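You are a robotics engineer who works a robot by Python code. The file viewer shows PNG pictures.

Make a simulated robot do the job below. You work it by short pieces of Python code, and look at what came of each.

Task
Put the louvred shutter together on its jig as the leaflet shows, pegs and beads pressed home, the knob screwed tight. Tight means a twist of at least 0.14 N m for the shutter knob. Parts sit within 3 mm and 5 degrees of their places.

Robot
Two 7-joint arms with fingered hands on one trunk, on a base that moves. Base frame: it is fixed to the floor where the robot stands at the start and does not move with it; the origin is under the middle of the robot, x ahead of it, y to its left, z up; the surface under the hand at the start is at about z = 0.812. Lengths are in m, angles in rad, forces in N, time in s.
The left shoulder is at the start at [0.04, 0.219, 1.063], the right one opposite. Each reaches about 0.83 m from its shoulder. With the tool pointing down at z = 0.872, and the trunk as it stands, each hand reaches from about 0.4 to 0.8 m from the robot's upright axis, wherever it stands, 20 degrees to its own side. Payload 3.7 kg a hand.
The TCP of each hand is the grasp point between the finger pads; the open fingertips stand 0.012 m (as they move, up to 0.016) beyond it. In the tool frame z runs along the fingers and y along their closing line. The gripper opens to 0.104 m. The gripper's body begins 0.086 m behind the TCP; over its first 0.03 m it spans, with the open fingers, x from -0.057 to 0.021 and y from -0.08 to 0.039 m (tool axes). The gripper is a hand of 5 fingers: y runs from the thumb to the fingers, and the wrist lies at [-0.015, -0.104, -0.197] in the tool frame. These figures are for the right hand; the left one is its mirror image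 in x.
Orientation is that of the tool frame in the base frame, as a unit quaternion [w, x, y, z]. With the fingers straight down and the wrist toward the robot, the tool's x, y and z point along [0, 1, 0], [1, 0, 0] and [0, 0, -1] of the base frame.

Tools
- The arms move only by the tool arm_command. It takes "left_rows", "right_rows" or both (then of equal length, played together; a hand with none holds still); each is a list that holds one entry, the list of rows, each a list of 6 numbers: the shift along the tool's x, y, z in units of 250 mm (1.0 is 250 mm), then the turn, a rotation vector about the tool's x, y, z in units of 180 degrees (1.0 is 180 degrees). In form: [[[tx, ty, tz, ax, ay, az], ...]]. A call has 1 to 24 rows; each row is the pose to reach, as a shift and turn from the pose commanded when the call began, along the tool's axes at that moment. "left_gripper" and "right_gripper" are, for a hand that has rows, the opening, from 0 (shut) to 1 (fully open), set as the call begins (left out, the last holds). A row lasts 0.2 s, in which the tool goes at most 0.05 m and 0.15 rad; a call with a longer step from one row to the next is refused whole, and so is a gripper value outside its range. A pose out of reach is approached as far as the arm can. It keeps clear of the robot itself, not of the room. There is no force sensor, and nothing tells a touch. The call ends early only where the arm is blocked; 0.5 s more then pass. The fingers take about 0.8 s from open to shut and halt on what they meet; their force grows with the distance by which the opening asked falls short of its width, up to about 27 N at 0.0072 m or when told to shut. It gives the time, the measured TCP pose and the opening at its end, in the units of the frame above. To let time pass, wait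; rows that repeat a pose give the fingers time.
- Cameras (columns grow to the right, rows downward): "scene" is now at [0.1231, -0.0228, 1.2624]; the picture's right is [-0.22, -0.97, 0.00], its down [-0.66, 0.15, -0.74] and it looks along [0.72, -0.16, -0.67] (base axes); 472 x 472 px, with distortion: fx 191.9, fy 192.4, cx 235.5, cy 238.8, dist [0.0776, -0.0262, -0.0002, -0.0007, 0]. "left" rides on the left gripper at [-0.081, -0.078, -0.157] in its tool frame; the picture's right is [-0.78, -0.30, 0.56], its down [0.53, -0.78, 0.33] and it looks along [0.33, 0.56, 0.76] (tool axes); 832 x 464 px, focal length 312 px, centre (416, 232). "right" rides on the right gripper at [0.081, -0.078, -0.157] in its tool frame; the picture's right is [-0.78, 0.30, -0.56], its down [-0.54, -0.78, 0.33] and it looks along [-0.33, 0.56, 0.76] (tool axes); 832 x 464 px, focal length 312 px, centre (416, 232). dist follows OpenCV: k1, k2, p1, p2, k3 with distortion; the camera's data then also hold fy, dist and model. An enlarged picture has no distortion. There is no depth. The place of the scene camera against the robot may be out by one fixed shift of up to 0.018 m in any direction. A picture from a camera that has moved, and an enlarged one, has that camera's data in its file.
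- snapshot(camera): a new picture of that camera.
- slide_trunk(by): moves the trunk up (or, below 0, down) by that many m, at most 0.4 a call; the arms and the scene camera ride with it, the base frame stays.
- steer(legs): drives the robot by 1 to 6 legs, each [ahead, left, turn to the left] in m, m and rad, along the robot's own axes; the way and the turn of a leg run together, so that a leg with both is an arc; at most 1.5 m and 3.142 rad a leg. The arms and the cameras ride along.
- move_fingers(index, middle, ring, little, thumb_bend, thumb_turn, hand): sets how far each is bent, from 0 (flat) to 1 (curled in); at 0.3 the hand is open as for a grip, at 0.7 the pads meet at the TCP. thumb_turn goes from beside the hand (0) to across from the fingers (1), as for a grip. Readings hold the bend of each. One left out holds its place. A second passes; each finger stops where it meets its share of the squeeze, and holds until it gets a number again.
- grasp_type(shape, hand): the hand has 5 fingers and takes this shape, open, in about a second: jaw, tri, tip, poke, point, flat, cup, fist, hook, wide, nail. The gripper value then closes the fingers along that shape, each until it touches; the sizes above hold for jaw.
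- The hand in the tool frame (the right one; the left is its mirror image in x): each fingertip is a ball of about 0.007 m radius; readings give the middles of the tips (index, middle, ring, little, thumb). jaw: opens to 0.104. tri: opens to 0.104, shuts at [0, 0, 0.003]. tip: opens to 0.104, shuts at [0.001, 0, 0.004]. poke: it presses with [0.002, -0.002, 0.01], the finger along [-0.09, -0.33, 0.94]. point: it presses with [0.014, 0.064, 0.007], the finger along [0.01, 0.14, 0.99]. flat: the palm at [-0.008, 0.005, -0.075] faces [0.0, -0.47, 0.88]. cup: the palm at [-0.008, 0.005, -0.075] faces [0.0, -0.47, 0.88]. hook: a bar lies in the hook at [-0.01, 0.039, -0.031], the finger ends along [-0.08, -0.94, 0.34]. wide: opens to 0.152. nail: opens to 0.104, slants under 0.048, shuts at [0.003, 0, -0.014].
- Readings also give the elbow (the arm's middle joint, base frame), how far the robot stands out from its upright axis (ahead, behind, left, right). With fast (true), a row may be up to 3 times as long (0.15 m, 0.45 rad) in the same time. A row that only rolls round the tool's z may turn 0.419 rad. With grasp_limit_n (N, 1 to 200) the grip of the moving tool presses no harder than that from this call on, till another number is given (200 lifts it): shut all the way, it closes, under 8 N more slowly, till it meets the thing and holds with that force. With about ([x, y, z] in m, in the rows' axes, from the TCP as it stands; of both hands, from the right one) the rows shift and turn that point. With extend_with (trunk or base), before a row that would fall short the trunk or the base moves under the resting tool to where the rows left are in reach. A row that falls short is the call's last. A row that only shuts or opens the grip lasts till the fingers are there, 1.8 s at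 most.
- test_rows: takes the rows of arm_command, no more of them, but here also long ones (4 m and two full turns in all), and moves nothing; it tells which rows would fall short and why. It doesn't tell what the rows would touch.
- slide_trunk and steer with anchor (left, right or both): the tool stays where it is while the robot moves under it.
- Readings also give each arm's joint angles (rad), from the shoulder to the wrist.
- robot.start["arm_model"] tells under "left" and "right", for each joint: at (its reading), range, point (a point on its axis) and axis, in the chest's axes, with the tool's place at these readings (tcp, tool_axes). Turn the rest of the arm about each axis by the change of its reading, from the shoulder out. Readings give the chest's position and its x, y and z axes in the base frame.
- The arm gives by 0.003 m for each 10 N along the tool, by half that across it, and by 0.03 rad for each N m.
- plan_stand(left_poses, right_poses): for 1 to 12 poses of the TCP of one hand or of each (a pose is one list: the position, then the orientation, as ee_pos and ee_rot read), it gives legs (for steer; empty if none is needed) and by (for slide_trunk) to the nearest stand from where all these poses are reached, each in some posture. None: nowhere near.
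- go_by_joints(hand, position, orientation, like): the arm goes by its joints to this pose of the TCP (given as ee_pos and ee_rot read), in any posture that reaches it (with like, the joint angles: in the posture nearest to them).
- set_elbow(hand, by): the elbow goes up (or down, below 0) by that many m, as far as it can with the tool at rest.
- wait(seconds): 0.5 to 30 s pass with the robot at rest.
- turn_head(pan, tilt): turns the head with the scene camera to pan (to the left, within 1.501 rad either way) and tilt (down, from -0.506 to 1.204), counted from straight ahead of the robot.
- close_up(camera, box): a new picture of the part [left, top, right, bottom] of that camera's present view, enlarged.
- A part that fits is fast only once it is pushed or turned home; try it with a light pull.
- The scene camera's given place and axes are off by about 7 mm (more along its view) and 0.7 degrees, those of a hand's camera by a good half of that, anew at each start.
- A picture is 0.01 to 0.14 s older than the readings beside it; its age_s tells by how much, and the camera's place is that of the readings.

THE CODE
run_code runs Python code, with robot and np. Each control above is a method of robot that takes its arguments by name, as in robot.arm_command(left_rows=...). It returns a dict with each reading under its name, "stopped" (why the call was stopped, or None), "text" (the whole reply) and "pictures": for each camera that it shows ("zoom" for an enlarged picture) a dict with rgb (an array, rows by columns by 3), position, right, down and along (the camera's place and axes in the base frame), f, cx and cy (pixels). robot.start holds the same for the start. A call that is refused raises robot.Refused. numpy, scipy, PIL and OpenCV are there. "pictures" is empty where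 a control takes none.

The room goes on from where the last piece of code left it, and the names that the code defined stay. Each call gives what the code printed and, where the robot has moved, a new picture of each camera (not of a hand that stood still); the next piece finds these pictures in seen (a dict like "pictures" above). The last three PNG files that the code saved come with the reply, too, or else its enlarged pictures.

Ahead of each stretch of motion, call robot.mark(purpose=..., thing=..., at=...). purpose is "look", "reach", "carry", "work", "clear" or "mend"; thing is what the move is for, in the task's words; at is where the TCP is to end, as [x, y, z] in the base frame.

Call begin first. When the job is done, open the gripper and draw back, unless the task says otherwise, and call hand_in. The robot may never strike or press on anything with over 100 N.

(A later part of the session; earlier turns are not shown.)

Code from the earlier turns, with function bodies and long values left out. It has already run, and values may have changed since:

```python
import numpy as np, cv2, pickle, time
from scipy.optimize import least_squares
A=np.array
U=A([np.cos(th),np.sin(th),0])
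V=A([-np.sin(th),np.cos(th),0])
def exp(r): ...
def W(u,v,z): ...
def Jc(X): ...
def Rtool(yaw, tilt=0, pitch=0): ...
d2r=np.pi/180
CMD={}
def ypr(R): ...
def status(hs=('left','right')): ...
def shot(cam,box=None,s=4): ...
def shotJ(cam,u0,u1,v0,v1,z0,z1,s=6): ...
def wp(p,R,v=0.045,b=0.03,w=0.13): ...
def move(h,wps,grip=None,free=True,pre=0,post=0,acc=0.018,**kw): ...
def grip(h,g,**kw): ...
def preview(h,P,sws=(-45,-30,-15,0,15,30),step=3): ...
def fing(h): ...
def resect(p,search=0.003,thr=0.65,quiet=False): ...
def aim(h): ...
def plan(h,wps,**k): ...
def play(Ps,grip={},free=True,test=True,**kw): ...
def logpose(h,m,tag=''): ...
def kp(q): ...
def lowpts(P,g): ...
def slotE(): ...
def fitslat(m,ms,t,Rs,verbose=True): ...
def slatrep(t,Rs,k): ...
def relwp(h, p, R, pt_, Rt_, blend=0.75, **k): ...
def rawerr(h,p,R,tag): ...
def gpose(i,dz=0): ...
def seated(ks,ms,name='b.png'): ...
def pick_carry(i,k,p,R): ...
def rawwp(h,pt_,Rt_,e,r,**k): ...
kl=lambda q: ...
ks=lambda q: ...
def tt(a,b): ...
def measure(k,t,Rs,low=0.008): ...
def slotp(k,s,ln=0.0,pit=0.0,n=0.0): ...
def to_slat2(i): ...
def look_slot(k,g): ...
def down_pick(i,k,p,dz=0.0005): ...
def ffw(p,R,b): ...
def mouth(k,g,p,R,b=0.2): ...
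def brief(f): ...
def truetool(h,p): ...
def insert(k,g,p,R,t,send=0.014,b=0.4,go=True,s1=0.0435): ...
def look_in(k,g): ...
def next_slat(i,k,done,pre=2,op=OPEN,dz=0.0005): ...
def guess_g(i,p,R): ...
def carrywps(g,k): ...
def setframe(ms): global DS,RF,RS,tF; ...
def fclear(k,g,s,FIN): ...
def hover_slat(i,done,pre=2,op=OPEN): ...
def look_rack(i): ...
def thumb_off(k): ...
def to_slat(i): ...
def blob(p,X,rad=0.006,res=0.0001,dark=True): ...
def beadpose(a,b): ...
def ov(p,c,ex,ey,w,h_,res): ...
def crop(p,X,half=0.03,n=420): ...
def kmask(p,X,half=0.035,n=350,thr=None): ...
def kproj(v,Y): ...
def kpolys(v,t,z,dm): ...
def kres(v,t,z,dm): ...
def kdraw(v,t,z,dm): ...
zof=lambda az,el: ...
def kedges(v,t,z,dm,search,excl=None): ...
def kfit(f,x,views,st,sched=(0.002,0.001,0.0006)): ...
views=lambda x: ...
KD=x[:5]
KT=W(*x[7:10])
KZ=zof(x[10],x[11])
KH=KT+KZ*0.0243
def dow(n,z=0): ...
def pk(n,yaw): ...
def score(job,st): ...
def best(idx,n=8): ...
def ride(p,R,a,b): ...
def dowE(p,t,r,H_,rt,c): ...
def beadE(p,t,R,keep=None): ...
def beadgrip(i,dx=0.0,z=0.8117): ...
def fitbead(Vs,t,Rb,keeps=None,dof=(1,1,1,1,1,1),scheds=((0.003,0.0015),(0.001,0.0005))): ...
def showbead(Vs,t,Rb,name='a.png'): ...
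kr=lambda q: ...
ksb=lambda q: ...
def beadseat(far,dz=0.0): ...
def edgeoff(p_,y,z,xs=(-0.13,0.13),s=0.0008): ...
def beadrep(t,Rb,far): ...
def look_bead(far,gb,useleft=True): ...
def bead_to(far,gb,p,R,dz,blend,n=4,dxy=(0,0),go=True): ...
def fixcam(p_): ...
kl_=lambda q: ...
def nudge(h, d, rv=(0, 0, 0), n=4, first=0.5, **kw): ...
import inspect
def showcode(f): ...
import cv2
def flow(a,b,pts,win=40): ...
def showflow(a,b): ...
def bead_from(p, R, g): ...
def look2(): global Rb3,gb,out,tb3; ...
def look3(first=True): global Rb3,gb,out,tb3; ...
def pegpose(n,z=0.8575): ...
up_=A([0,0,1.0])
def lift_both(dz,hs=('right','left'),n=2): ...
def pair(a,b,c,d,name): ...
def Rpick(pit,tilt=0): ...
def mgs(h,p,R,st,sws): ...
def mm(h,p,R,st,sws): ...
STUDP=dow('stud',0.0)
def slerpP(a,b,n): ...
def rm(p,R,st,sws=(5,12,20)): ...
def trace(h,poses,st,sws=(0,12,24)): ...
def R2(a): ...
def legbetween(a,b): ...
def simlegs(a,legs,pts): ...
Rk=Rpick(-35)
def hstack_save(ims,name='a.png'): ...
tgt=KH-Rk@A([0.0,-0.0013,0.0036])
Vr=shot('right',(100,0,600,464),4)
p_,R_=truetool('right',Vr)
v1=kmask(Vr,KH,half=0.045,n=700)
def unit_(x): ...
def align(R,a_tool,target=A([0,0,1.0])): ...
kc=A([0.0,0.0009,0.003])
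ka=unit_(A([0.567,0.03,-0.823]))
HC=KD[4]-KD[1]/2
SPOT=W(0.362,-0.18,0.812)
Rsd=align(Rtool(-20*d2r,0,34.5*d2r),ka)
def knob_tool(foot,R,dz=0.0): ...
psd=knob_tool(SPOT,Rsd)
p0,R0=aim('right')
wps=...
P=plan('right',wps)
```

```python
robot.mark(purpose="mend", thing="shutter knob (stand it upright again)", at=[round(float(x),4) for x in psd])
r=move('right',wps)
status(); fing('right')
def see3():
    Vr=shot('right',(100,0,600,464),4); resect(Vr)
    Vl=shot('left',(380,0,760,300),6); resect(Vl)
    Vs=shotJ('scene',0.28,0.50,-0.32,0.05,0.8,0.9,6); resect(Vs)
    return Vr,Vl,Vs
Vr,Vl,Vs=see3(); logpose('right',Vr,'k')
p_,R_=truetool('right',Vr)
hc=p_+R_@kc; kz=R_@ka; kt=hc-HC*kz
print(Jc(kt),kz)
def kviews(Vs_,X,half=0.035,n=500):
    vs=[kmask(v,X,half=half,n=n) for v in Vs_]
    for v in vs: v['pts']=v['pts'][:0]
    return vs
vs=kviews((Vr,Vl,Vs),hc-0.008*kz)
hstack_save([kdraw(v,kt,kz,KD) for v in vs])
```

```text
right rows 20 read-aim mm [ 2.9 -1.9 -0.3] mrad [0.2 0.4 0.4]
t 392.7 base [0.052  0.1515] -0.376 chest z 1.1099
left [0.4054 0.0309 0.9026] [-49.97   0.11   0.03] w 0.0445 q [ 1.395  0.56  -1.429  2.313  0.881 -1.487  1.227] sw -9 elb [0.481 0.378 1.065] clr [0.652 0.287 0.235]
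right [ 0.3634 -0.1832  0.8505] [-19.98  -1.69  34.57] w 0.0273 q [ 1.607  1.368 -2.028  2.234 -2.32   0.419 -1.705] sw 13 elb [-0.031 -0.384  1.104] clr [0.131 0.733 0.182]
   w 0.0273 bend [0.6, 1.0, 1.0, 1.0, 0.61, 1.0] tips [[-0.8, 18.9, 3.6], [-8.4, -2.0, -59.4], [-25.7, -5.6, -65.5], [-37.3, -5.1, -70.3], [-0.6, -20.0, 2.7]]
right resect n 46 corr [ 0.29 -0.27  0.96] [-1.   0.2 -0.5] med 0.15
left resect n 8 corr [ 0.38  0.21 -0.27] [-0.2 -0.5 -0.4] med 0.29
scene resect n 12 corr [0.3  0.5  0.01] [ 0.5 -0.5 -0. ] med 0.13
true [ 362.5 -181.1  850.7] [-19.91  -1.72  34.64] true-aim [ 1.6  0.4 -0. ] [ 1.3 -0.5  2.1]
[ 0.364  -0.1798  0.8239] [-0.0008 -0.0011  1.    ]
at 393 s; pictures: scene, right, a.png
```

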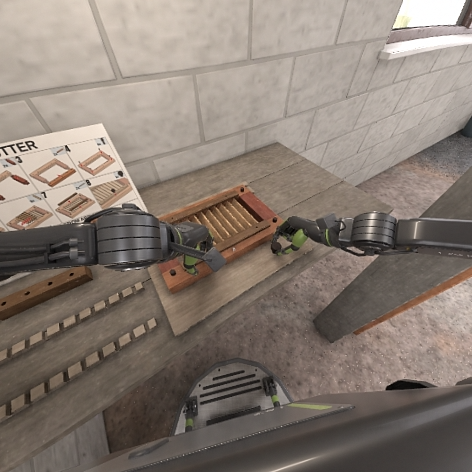

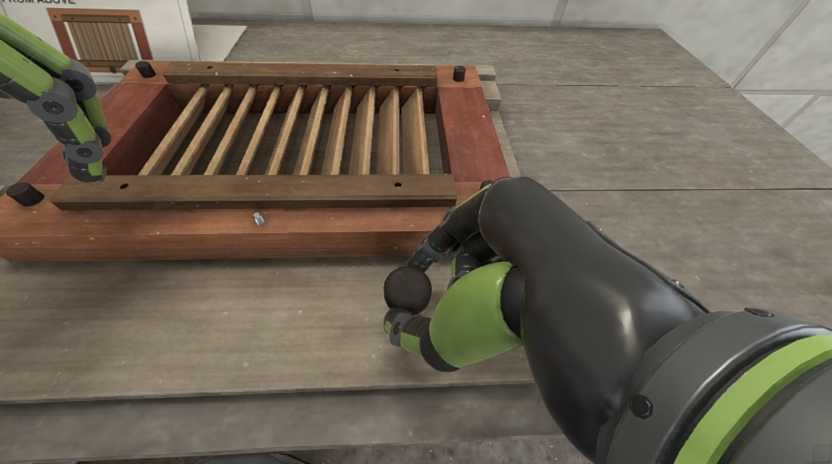

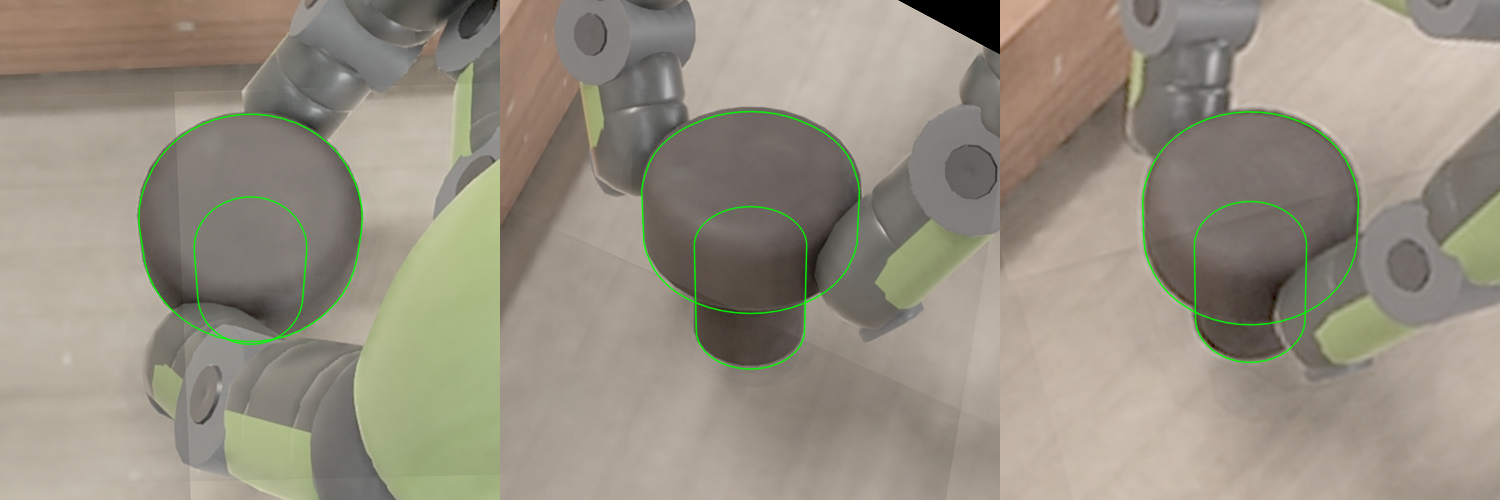

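```python
r=nudge('right',A([0,0,-0.0133]),n=5,first=0.35)
Vr,Vl,Vs=see3(); logpose('right',Vr,'k')
p_,R_=truetool('right',Vr)
hc=p_+R_@kc; kz=R_@ka; kt=hc-HC*kz
print(Jc(kt),kz)
vs=kviews((Vr,Vl,Vs),hc-0.008*kz)
def kfit5(vs,kt,kz,sched=(0.0015,0.0008,0.0005)):
    f=lambda x:(kt+x[:3],unit_(kz+x[3]*U+x[4]*V),KD)
    x=kfit(f,np.zeros(5),vs,A([0.001,0.001,0.001,0.05,0.05]),sched)
    x=x[0] if isinstance(x,tuple) else x
    return f(x)[:2]
kt2,kz2=kfit5(vs,kt,kz)
print(Jc(kt2),'lean deg',np.round([kz2@U/d2r,kz2@V/d2r],1))
hstack_save([kdraw(v,kt2,kz2,KD) for v in vs])
```

```text
right rows 5 read-aim mm [ 1.5 -0.5  1. ] mrad [-0.7 -2.4  1.5]
right resect n 27 corr [-0.11 -0.92  0.04] [ 0.4 -2.2 -1.1] med 0.27
left resect n 8 corr [ 0.32  0.25 -0.18] [-0.3 -0.5 -0.2] med 0.27
scene resect n 13 corr [0.27 0.54 0.01] [ 0.5 -0.5 -0.1] med 0.14
true [ 361.4 -180.7  837.7] [-19.93  -1.77  34.63] true-aim [0.4 0.5 0.2] [ 0.6 -1.1  1.4]
[ 0.3629 -0.1794  0.8109] [-0.0014 -0.0006  1.    ]
Traceback (most recent call last):
  File "code234", line 12, in <module>
    kt2,kz2=kfit5(vs,kt,kz)
            ~~~~~^^^^^^^^^^
  File "code234", line 9, in kfit5
    x=kfit(f,np.zeros(5),vs,A([0.001,0.001,0.001,0.05,0.05]),sched)
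  File "code167", line 15, in kfit
    for v,a in views(x): kedges(v,*a,s)
               ~~~~~^^^
TypeError: 'list' object is not callable
at 394 s; pictures: scene, right, 3273_zoom.png, 3274_zoom.png, 3275_zoom.png
```

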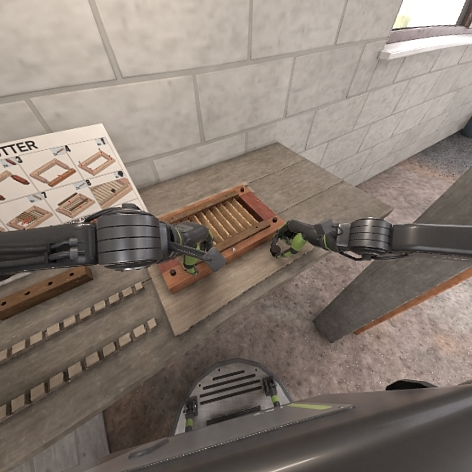

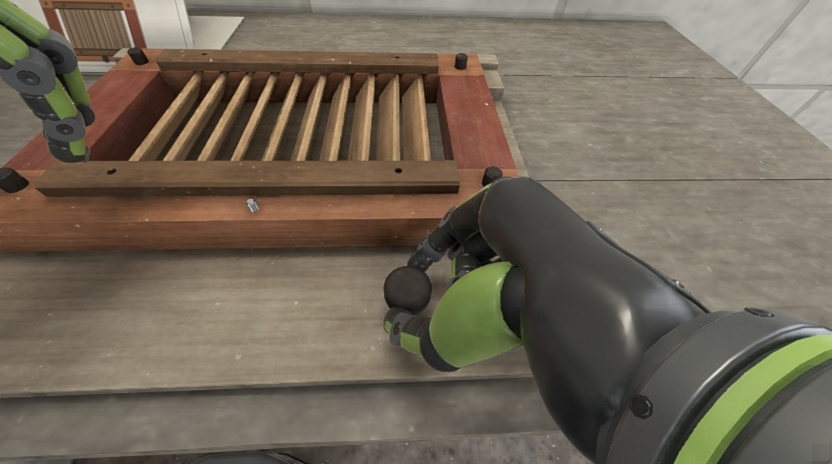

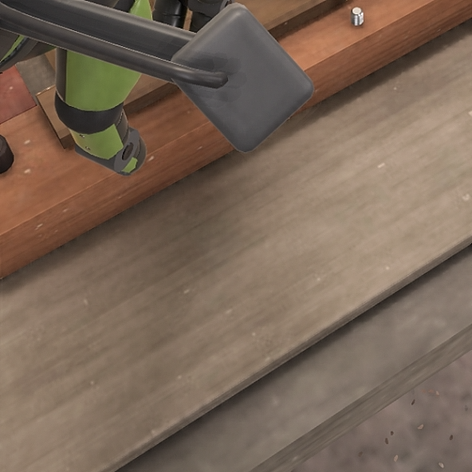

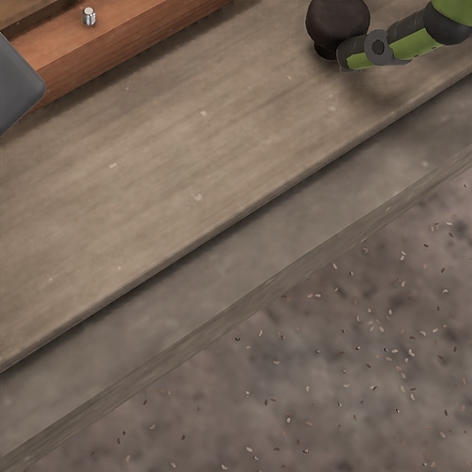

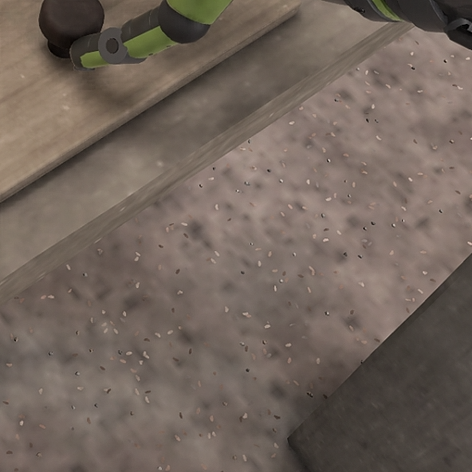

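```python
def kfit5(vs,kt,kz,sched=(0.0015,0.0008,0.0005),dof=(1,1,1,1,1)):
    m=A(dof,float); x=np.zeros(5)
    g_=lambda x:(kt+x[0]*m[0]*U+x[1]*m[1]*V+x[2]*m[2]*up_,unit_(kz+x[3]*m[3]*U+x[4]*m[4]*V))
    for s in sched:
        for v in vs: kedges(v,*g_(x),KD,s)
        fun=lambda x:np.r_[np.concatenate([kres(v,*g_(x),KD) for v in vs if len(v['pts'])]),x[:3]*20,x[3:]*0.5]
        o=least_squares(fun,x,loss='cauchy',f_scale=0.2,x_scale=[1e-3]*3+[0.05]*2,diff_step=None,jac=lambda x:np.stack([(fun(x+d)-fun(x-d))/(2*d.sum()) for d in np.diag([1e-4]*3+[5e-3]*2)],1),max_nfev=20)
        x=o.x
    print('kfit mad %.3f n %d'%(np.median(np.abs(o.fun)),len(o.fun)),end='  ')
    t,z=g_(x); print('foot',np.round(Jc(t)*1000,1),'lean',np.round([z@U/d2r,z@V/d2r],1))
    return t,z
kt2,kz2=kfit5(vs,kt+0.001*up_,kz)
hstack_save([kdraw(v,kt2,kz2,KD) for v in vs])
```

```text
kfit mad 0.041 n 279  foot [ 363.1 -179.5  811.9] lean [-0.7  0.3]
at 394 s; pictures: a.png
```

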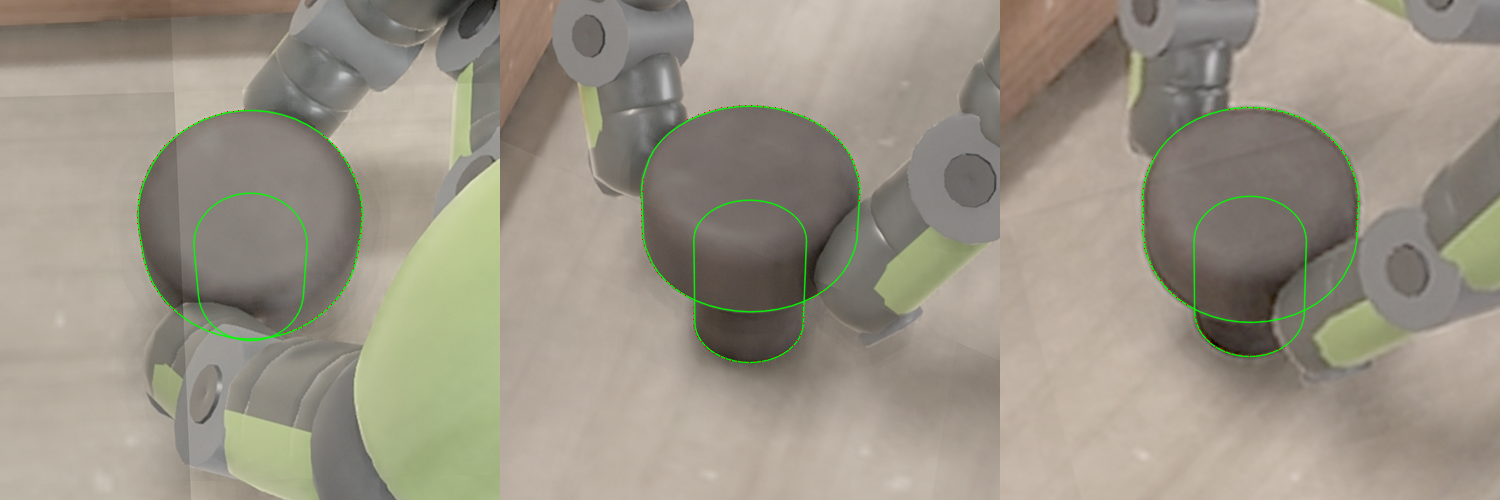

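```python
stN=(0.052,0.1515,-0.376,0.047)
CT=A([0.081,-0.078,-0.157]); Cr=A([-0.78,0.30,-0.56]); Cd=A([-0.54,-0.78,0.33]); Ca=A([-0.33,0.56,0.76])
def seeR(p,R,X):
    d=R.T@(X-p)-CT
    return 416+312*(d@Cr)/(d@Ca),232+312*(d@Cd)/(d@Ca),np.linalg.norm(d),d@Ca
# sphere models of a hand (right); mirrored for left
SPH=[((0,0.03,-0.005),0.018),((0,-0.03,-0.005),0.018),((-0.01,0.045,-0.05),0.035),((0,-0.04,-0.06),0.03),((-0.018,0.0,-0.09),0.05),((-0.015,-0.05,-0.14),0.05),((-0.015,-0.104,-0.197),0.06),((0.081,-0.078,-0.157),0.03),((0.04,-0.075,-0.155),0.02)]
def sph(h,p,R):
    m=A([1.0,1,1]) if h=='right' else A([-1.0,1,1])
    return np.array([p+R@(A(c)*m) for c,_ in SPH]),np.array([r for _,r in SPH])
Lposes=[(kt2+0.028*up_+dz*up_,Rtool(y*d2r,0,0)) for y in (-35,-50) for dz in (0,0.06)]+[(STUDP+0.03*up_,Rtool(y*d2r,0,0)) for y in range(-20,-190,-20)]
LS=[sph('left',*x) for x in Lposes]; LC=np.vstack([a for a,b in LS]); LR=np.concatenate([b for a,b in LS])
def handgap(p,R):
    c,r=sph('right',p,R); return (np.linalg.norm(c[:,None]-LC[None],axis=2)-r[:,None]-LR[None]).min()
res=[]
for u_ in (0.36,0.40,0.44):
  for v_ in (-0.30,-0.34,-0.38):
    for z_ in (0.865,0.89):
      for y in (-15,0,15,30):
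        for pit in (0,20,35):
          for til in (0,20):
            p=W(u_,v_,z_); R=Rtool(y*d2r,til*d2r,pit*d2r)
            x,yy,d,a=seeR(p,R,STUDP+0.01*up_)
            if a<=0 or not(50<x<380 and 40<yy<430): continue
            gp=handgap(p,R)
            if gp<0.035: continue
            m=rm(p,R,stN,(8,18))
            if m<0.08: continue
            cp=p+R@CT
            res.append((d,u_,v_,z_,y,til,pit,round(x),round(yy),round(gp,3),round(m,2),round(np.degrees(np.arcsin((cp[2]-0.856)/d)))))
res.sort()
for r_ in res[:14]: print(np.round(r_,3).tolist())
print(len(res))
```

```text
[0.292, 0.36, -0.3, 0.865, -15.0, 20.0, 20.0, 51.0, 138.0, 0.048, 0.31, 43.0]
[0.303, 0.4, -0.3, 0.89, -15.0, 20.0, 20.0, 66.0, 213.0, 0.039, 0.29, 48.0]
[0.309, 0.36, -0.3, 0.89, -15.0, 20.0, 20.0, 88.0, 156.0, 0.05, 0.25, 47.0]
[0.316, 0.44, -0.3, 0.865, -15.0, 20.0, 35.0, 86.0, 311.0, 0.037, 0.1, 39.0]
[0.319, 0.4, -0.3, 0.865, -15.0, 20.0, 35.0, 104.0, 254.0, 0.04, 0.12, 39.0]
[0.326, 0.36, -0.3, 0.865, -15.0, 20.0, 35.0, 120.0, 202.0, 0.055, 0.11, 38.0]
[0.333, 0.44, -0.3, 0.89, -15.0, 20.0, 35.0, 122.0, 313.0, 0.037, 0.12, 43.0]
[0.335, 0.4, -0.3, 0.89, -15.0, 20.0, 35.0, 137.0, 261.0, 0.04, 0.13, 42.0]
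[0.342, 0.36, -0.3, 0.89, -15.0, 20.0, 35.0, 150.0, 213.0, 0.051, 0.13, 41.0]
9
at 394 s; pictures: none, as the robot has not moved
```

```python
robot.mark(purpose="clear", thing="shutter knob", at=[round(float(x),4) for x in W(0.365,-0.31,0.87)])
r=grip('right',0.048/0.104)
Vr,Vl,Vs=see3()
vs=kviews((Vr,Vl,Vs),kt2+0.017*up_)
kt3,kz3=kfit5(vs,kt2,up_,sched=(0.003,0.0015,0.0008,0.0005))
hstack_save([kdraw(v,kt3,kz3,KD) for v in vs])
```

```text
right rows 1 read-aim mm [ 0.7 -1.2 -0.6] mrad [1.5 1.8 1.2]
right resect n 12 corr [ 0.09 -0.67  0.88] [-0.5 -0.8 -0.2] med 0.35
left resect n 9 corr [ 0.34  0.12 -0.4 ] [-0.2 -1.  -0.4] med 0.17
scene resect n 13 corr [0.28 0.53 0.04] [ 0.5 -0.5 -0.1] med 0.15
kfit mad 0.042 n 355  foot [ 362.6 -179.3  811.8] lean [ 0.2 -0.1]
at 396 s; pictures: scene, right, a.png
```

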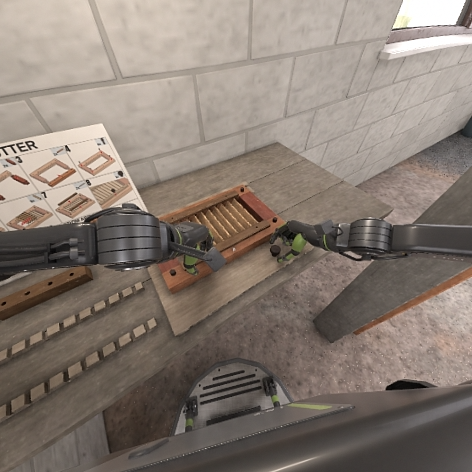

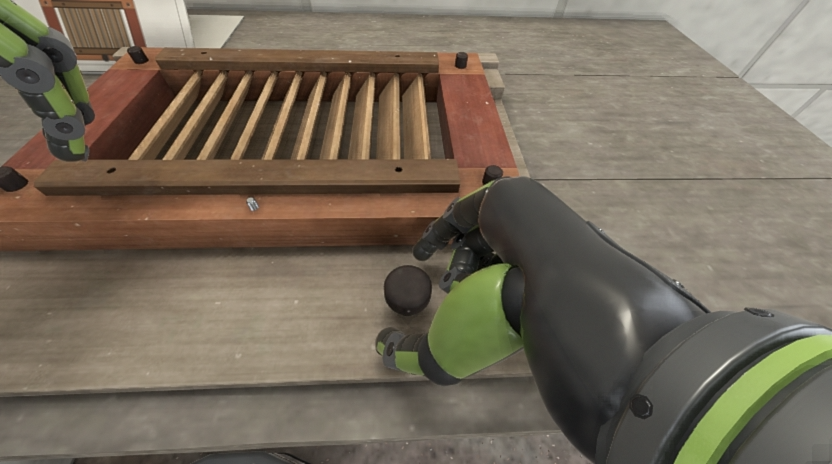

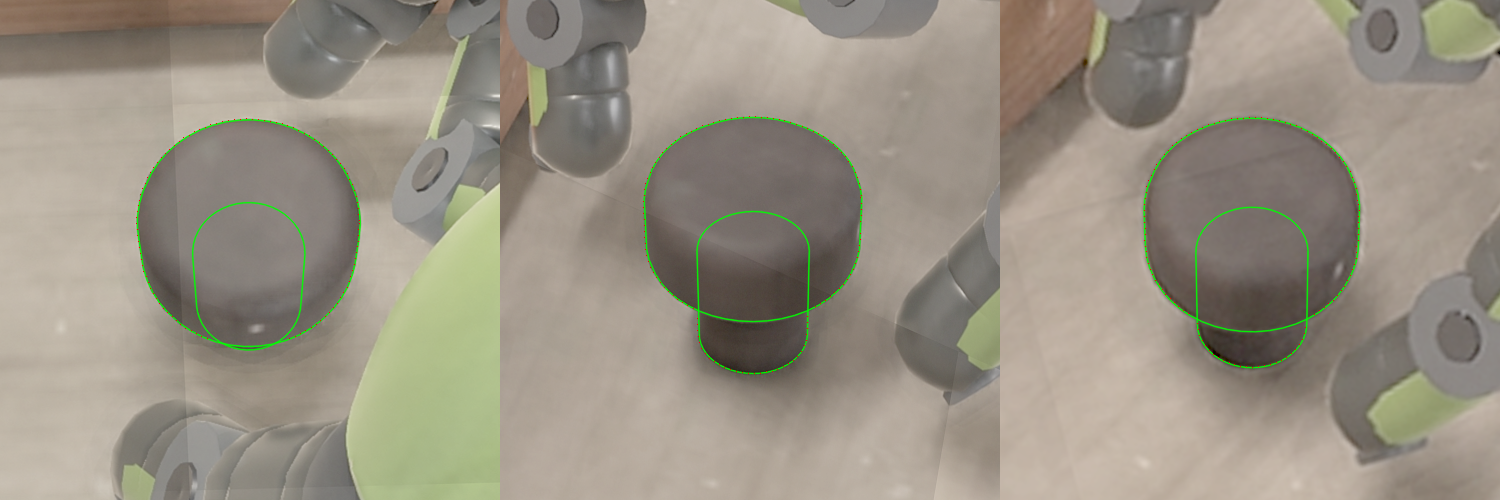

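```python
KF=A([kt3[0],kt3[1],0.812])
p0,R0=aim('right'); l0,RL0=aim('left')
Rpark=Rtool(-15*d2r,20*d2r,25*d2r); ppark=W(0.365,-0.31,0.872)
PR=plan('right',[wp(p0-0.035*R0[:,2],R0,v=0.014,b=0.015),wp(ppark,Rpark,v=0.03)])
RLg=Rtool(-60*d2r,0,0)
kcL=A([0,0.0005,0.0028])
pLg=KF+HC*up_-RLg@kcL
PL=plan('left',[wp(pLg+0.055*up_,RLg,v=0.032,b=0.02),wp(pLg+0.022*up_,RLg,v=0.012)])
print(len(PR),len(PL))
preview('right',PR,sws=(0,10,20,30)); preview('left',PL,sws=(-30,-15,0))
def gap2(a,b):
    c,r=sph('right',*a); c2,r2=sph('left',*b); return (np.linalg.norm(c[:,None]-c2[None],axis=2)-r[:,None]-r2[None]).min()
print([round(gap2(PR[min(i,len(PR)-1)],PL[min(i,len(PL)-1)]),3) for i in range(max(len(PR),len(PL)))])
```

```text
8 10
[ 0.355 -0.195  0.857] [-20.  -2.  34.] mg [0.29 0.29 0.09 0.12] pillar [0.14 0.13 0.13 0.14] wall 1.04
[ 0.359 -0.26   0.868] [-17.  10.  29.] mg [0.5  0.48 0.19 0.33] pillar [0.13 0.13 0.13 0.14] wall 1.04
[ 0.365 -0.31   0.871] [-15.  20.  25.] mg [0.3  0.26 0.2  0.1 ] pillar [0.12 0.12 0.13 0.13] wall 1.04
[0.403 0.019 0.904] [-50.   0.  -0.] mg [0.24 0.24 0.24] pillar [0.64 0.64 0.64] wall 0.3
[ 0.386 -0.066  0.899] [-55.   0.  -0.] mg [0.34 0.48 0.48] pillar [0.56 0.56 0.56] wall 0.38
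[ 0.368 -0.154  0.895] [-59.   0.  -0.] mg [0.35 0.4  0.41] pillar [0.47 0.47 0.47] wall 0.46
[ 0.362 -0.179  0.861] [-60.   0.  -0.] mg [0.3  0.33 0.33] pillar [0.45 0.45 0.45] wall 0.48
[np.float64(0.151), np.float64(0.134), np.float64(0.126), np.float64(0.122), np.float64(0.114), np.float64(0.099), np.float64(0.083), np.float64(0.066), np.float64(0.06), np.float64(0.058)]
at 396 s; pictures: none, as the robot has not moved
```

```python
robot.mark(purpose="reach", thing="shutter knob", at=[round(float(x),4) for x in pLg])
for v_ in (0.03,0.024,0.02,0.017):
    PR=plan('right',[wp(p0-0.035*R0[:,2],R0,v=0.014,b=0.015),wp(ppark,Rpark,v=v_)])
    if len(PR)>=len(PL): break
r=play({'right':PR,'left':PL})
status(); fing('left')
def see3b():
    Vr=shot('right',(0,0,480,400),5); resect(Vr)
    Vl=shot('left',(250,0,832,464),4); resect(Vl)
    return Vr,Vl
Vr,Vl=see3b(); logpose('left',Vl,'k')
p_,R_=truetool('left',Vl)
vs=kviews((Vr,Vl),KF+0.017*up_,half=0.045,n=600)
kt3,kz3=kfit5(vs,KF,up_,dof=(1,1,1,0,0))
print('head centre in tool',R_.T@(kt3+HC*up_-p_)*1000)
hstack_save([kdraw(v,kt3,kz3,KD) for v in vs])
```

```text
right rows 10 read-aim mm [ 0.5  1.1 -1. ] mrad [0.4 2.4 2.1]
left rows 10 read-aim mm [-0.6  1.3 -1.3] mrad [-0.7  1.9 -3. ]
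t 399.2 base [0.052  0.1515] -0.376 chest z 1.1086
left [ 0.3617 -0.1775  0.8598] [-60.17   0.02  -0.11] w 0.0445 q [ 1.393 -0.058 -1.562  1.634  0.829 -1.271  1.096] sw -8 elb [0.442 0.187 1.054] clr [0.452 0.327 0.224]
right [ 0.3655 -0.3089  0.871 ] [-14.89  20.14  24.99] w 0.0489 q [ 1.841  1.22  -2.039  1.677 -1.22   0.939 -2.737] sw 12 elb [ 0.013 -0.387  1.133] clr [0.125 0.735 0.24 ]
   w 0.0445 bend [0.53, 0.53, 0.95, 0.96, 0.53, 1.0] tips [[-9.4, 30.0, 3.6], [7.9, 29.2, 4.4], [25.1, -7.5, -54.8], [36.5, -7.8, -61.9], [0.2, -31.3, 2.9]]
resect: only 2
left resect n 86 corr [-0.77 -1.6  -0.62] [-1.  -1.1 -0.5] med 0.35
true [ 361.5 -178.1  860.1] [-60.21  -0.02  -0.06] true-aim [-0.5  0.3 -0.7] [-1.3  0.5 -2.6]
kfit mad 0.064 n 168  foot [ 363.2 -179.3  810.9] lean [0. 0.]
head centre in tool [ 0.9232  1.8585 24.823 ]
at 399 s; pictures: scene, right, left, a.png
```

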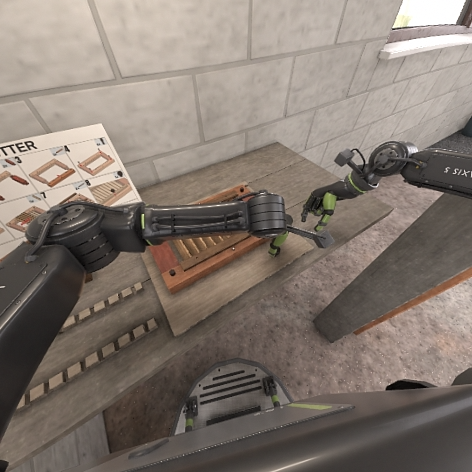

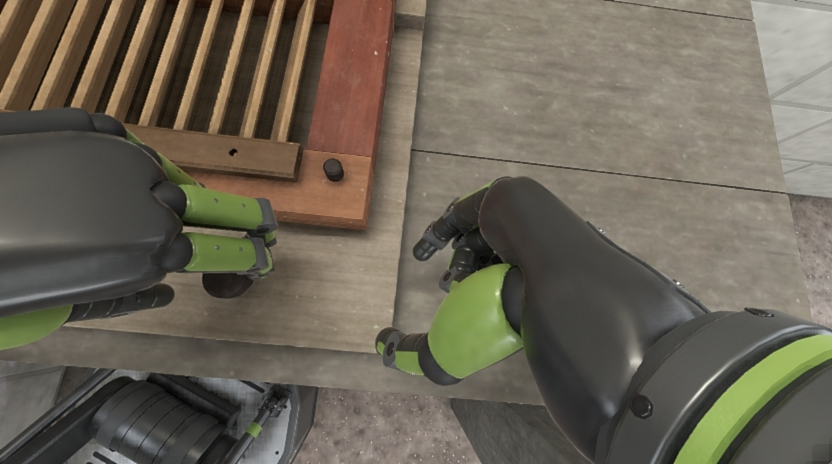

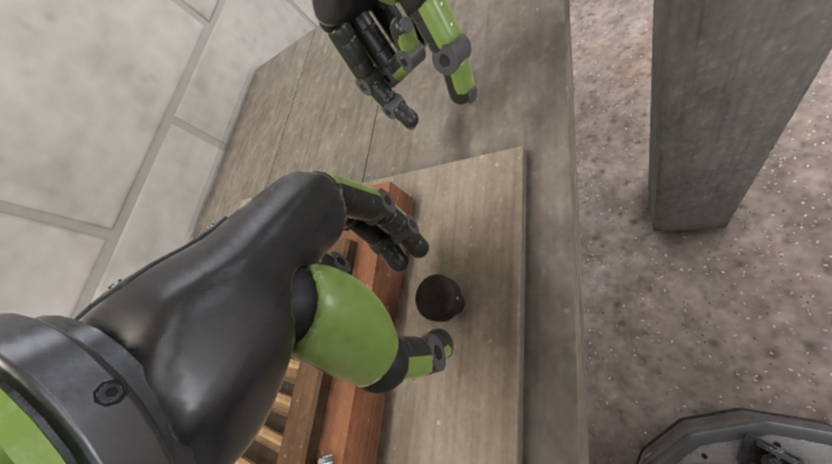

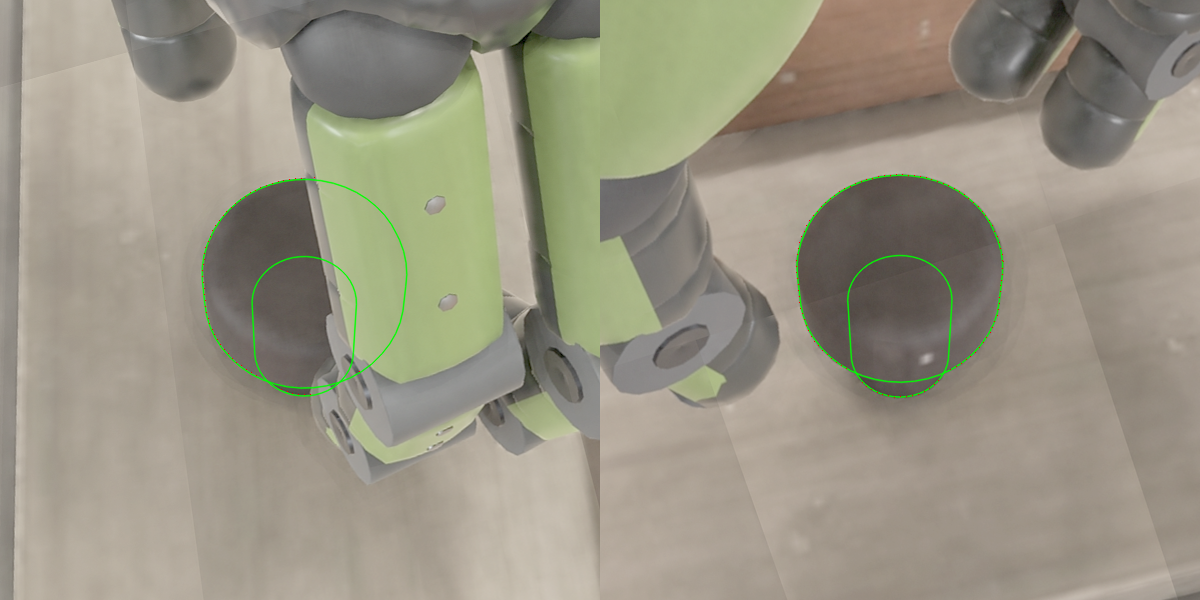

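```python
kcL=A([-0.0004,0.0,0.0034])
pLg=KF+HC*up_-RLg@kcL
r=move('left',[relwp('left',p_,R_,pLg,RLg,blend=0.5,v=0.007)],grip=0.040/0.104,free=False)
fing('left')
Vr,Vl=see3b(); logpose('left',Vl,'k')
p_,R_=truetool('left',Vl)
vs=kviews((Vr,Vl),KF+0.017*up_,half=0.045,n=600)
kt3,kz3=kfit5(vs[1:],KF,up_,dof=(1,1,0,0,0))
print('head centre in tool',R_.T@(kt3+HC*up_-p_)*1000)
hstack_save([kdraw(v,kt3,kz3,KD) for v in vs])
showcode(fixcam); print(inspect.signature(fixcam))
```

```text
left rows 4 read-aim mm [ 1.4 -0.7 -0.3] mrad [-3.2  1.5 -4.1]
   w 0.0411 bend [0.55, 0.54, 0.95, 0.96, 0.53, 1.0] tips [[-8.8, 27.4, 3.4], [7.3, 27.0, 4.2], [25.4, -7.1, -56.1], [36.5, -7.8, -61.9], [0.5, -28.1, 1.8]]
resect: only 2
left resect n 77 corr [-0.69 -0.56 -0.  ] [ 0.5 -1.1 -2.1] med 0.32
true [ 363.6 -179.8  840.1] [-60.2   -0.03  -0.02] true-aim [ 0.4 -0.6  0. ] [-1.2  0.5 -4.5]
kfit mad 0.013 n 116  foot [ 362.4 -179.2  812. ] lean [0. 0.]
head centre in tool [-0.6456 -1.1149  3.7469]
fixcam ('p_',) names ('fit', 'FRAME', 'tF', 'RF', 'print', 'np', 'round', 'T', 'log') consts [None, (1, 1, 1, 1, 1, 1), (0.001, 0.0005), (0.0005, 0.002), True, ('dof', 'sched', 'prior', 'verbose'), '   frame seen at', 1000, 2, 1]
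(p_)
at 400 s; pictures: scene, left, a.png
```

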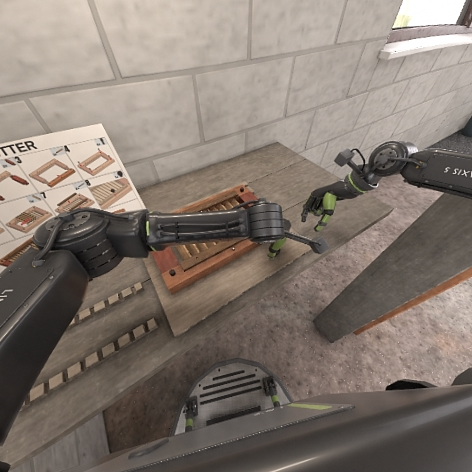

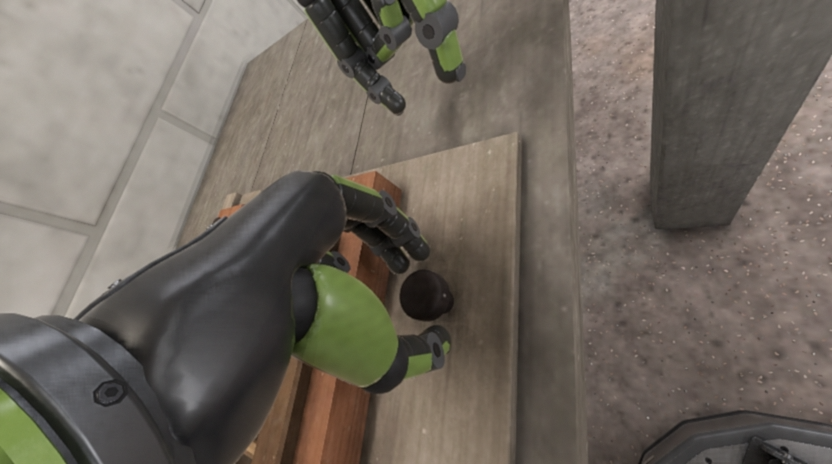

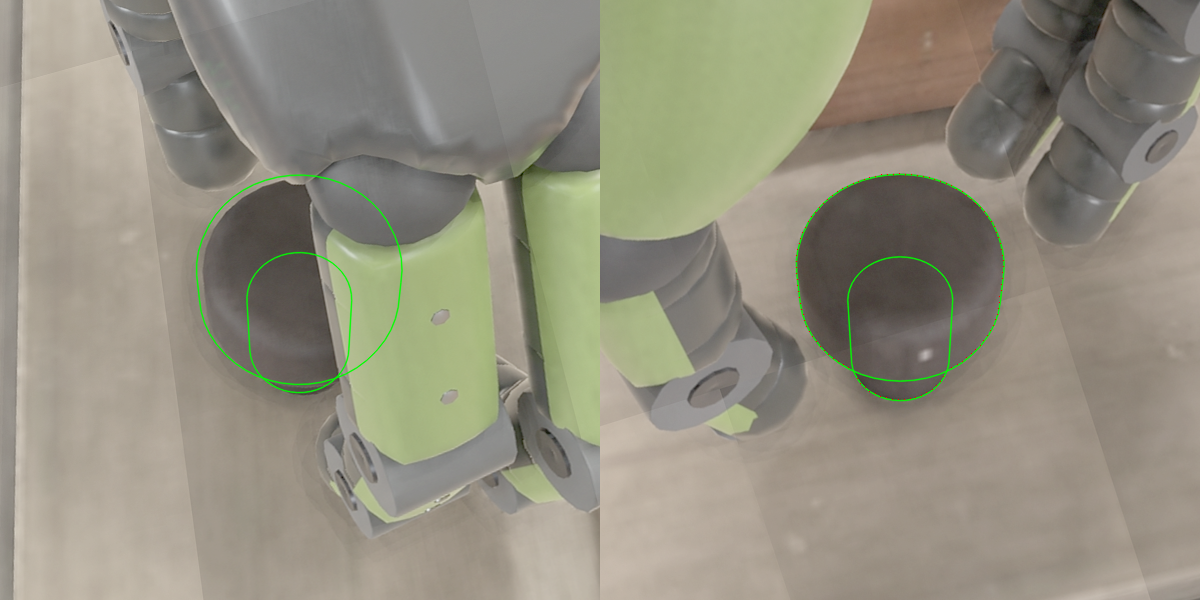

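```python
r=play({'left':[(CMD['left'][0]-0.0008*up_-0.001*CMD['left'][1][:,1],CMD['left'][1])]},grip={'left':0.016/0.104},free=False,grasp_limit_n=7)
fing('left')
Vr,Vl=see3b(); logpose('left',Vl,'k')
p_,R_=truetool('left',Vl)
Vs=shotJ('scene',0.28,0.50,-0.32,0.05,0.8,0.9,6); resect(Vs)
vs=kviews((Vr,Vl,Vs),KF+0.017*up_,half=0.04,n=550)
kt3,kz3=kfit5(vs[1:],kt3,up_,dof=(1,1,0,1,1),sched=(0.0025,0.0015,0.0008,0.0005))
print('head centre in tool',R_.T@(kt3+HC*kz3-p_)*1000,R_.T@kz3)
hstack_save([kdraw(v,kt3,kz3,KD) for v in vs])
```

```text
left rows 1 read-aim mm [ 0.9 -1.7  1.4] mrad [-1.3  2.2 -4.1]
   w 0.024 bend [0.61, 0.61, 0.95, 0.96, 0.6, 1.0] tips [[-8.8, 18.7, 3.8], [7.6, 18.7, 4.2], [25.4, -7.1, -56.1], [36.5, -7.8, -61.9], [-0.5, -21.1, 3.6]]
resect: only 2
left resect n 79 corr [-1.01 -1.12  0.94] [ 1.1  1.8 -0.4] med 0.32
true [ 362.9 -179.2  839.8] [-60.21  -0.04  -0.05] true-aim [ 0.3 -0.8  0.6] [-1.6  0.7 -4.7]
scene resect n 17 corr [0.27 0.58 0.21] [ 0.6 -0.5 -0.2] med 0.18
kfit mad 0.045 n 137  foot [ 362.1 -179.2  812. ] lean [1.  0.6]
head centre in tool [-0.202  -0.4573  3.5052] [ 0.0197  0.0005 -0.9998]
at 401 s; pictures: scene, left, a.png
```

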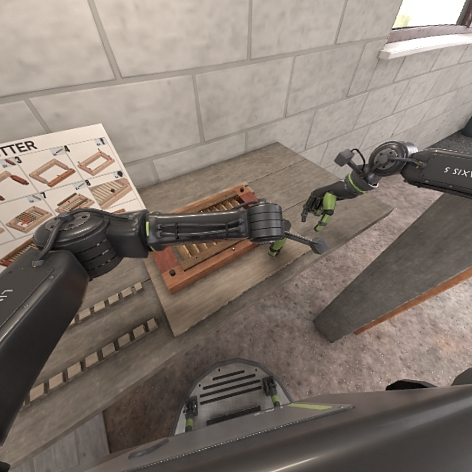

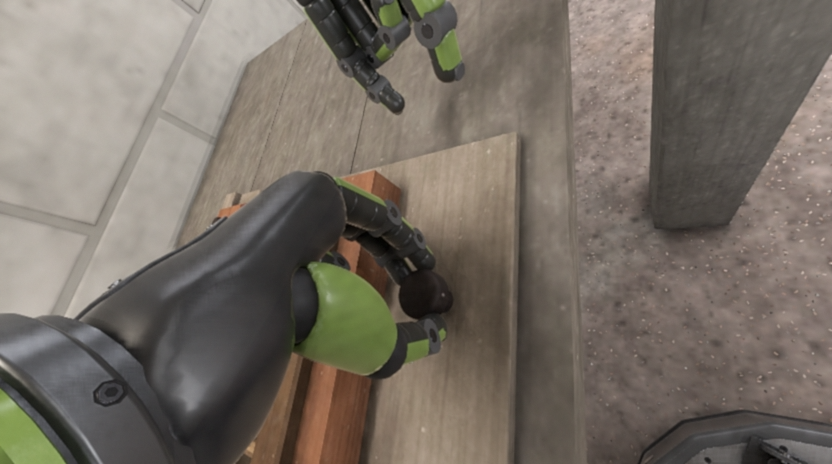

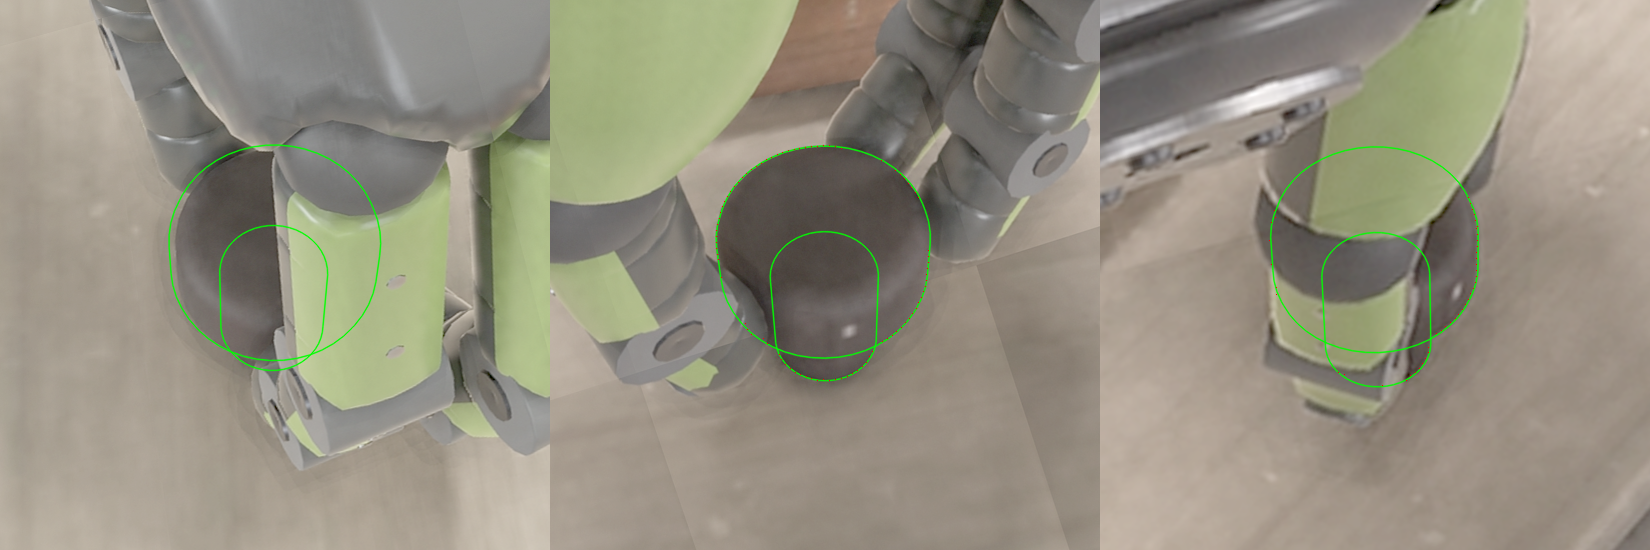

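```python
kcL=R_.T@(kt3+HC*kz3-p_); kaL=unit_(R_.T@(kz3+up_))
STUDP=dow('stud',0.0)+0.0004*V
print(Jc(STUDP))
Y0=-22
Rs0=align(Rtool(Y0*d2r,0,0),kaL)
def ltool(foot,R): return foot+HC*up_-R@kcL
ph=ltool(STUDP+0.020*up_,Rs0)
robot.mark(purpose="carry", thing="shutter knob", at=[round(float(x),4) for x in ltool(STUDP+0.008*up_,Rs0)])
l0,RL0=aim('left')
wps=[wp(l0+0.012*up_,RL0,v=0.008,b=0.005),wp(A([l0[0],l0[1],ph[2]+0.012]),RL0,v=0.022,b=0.025),wp(ph+0.014*up_,Rs0,v=0.025,b=0.008,w=0.12),wp(ph,Rs0,v=0.008)]
P=plan('left',wps); print(len(P)); preview('left',P,sws=(-30,-15,0))
r=move('left',wps)
status(); fing('left')
def see3b():
    Vr=shot('right',(0,0,480,400),5); resect(Vr)
    Vl=shot('left',(250,60,700,464),5); resect(Vl)
    return Vr,Vl
Vr,Vl=see3b(); logpose('left',Vl,'k')
p_,R_=truetool('left',Vl)
kz=R_@kaL; kt=p_+R_@kcL-HC*kz
vs=kviews((Vr,Vl),kt+0.005*up_,half=0.04,n=800)
def studdraw(v,im,X):
    a=np.linspace(0,2*np.pi,40)
    for r_,z_ in ((0.003,0.0),(0.002,0.008)):
        Y=X+z_*up_+r_*(np.cos(a)[:,None]*U+np.sin(a)[:,None]*V)
        cv2.polylines(im,[np.round(kproj(v,Y)*16).astype(np.int32)],True,(0,255,255),1,cv2.LINE_AA,4)
    return im
hstack_save([studdraw(v,kdraw(v,kt,kz,KD),STUDP) for v in vs])
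```

```text
[ 0.4211 -0.074   0.846 ]
15
[ 0.363 -0.179  0.884] [-60.   0.  -0.] mg [0.3  0.34 0.34] pillar [0.45 0.45 0.45] wall 0.48
[ 0.379 -0.151  0.906] [-50.   0.   0.] mg [0.33 0.38 0.4 ] pillar [0.47 0.47 0.47] wall 0.47
[ 0.396 -0.121  0.907] [-39.   0.   0.] mg [0.22 0.36 0.45] pillar [0.49 0.49 0.49] wall 0.45
[ 0.413 -0.091  0.907] [-28.   0.   0.] mg [0.1  0.23 0.39] pillar [0.5 0.5 0.5] wall 0.44
[ 0.422 -0.074  0.894] [-22.   0.   1.] mg [0.06 0.19 0.34] pillar [0.51 0.51 0.51] wall 0.43
left rows 15 read-aim mm [-0.4 -0.1  0.6] mrad [ 2.7  2.9 -3. ]
t 404.5 base [0.052  0.1515] -0.376 chest z 1.108
left [ 0.4212 -0.0741  0.8945] [-22.17   0.18   0.62] w 0.0226 q [ 1.497  0.108 -1.553  1.869  0.866 -1.71   1.693] sw -4 elb [0.468 0.235 1.086] clr [0.509 0.326 0.256]
right [ 0.3655 -0.309   0.8711] [-14.88  20.08  25.08] w 0.0489 q [ 1.85   1.22  -2.047  1.677 -1.215  0.939 -2.74 ] sw 12 elb [ 0.014 -0.385  1.133] clr [0.126 0.733 0.241]
   w 0.0226 bend [0.61, 0.62, 1.0, 1.0, 0.61, 1.0] tips [[-9.8, 18.7, 4.1], [9.4, 18.0, 3.3], [25.3, -4.6, -65.5], [37.7, -5.5, -69.9], [0.2, -19.3, 3.2]]
right resect n 9 corr [-0.58 -0.31  1.02] [0.4 0.1 0.8] med 0.23
left resect n 10 corr [-0.2  -0.25  0.02] [-0.3  0.  -0.2] med 0.10
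true [420.7 -75.2 894.3] [-22.23   0.1    0.57] true-aim [-0.8 -1.2  0.4] [ 0.9  1.4 -3.6]
at 404 s; pictures: scene, left, a.png
```

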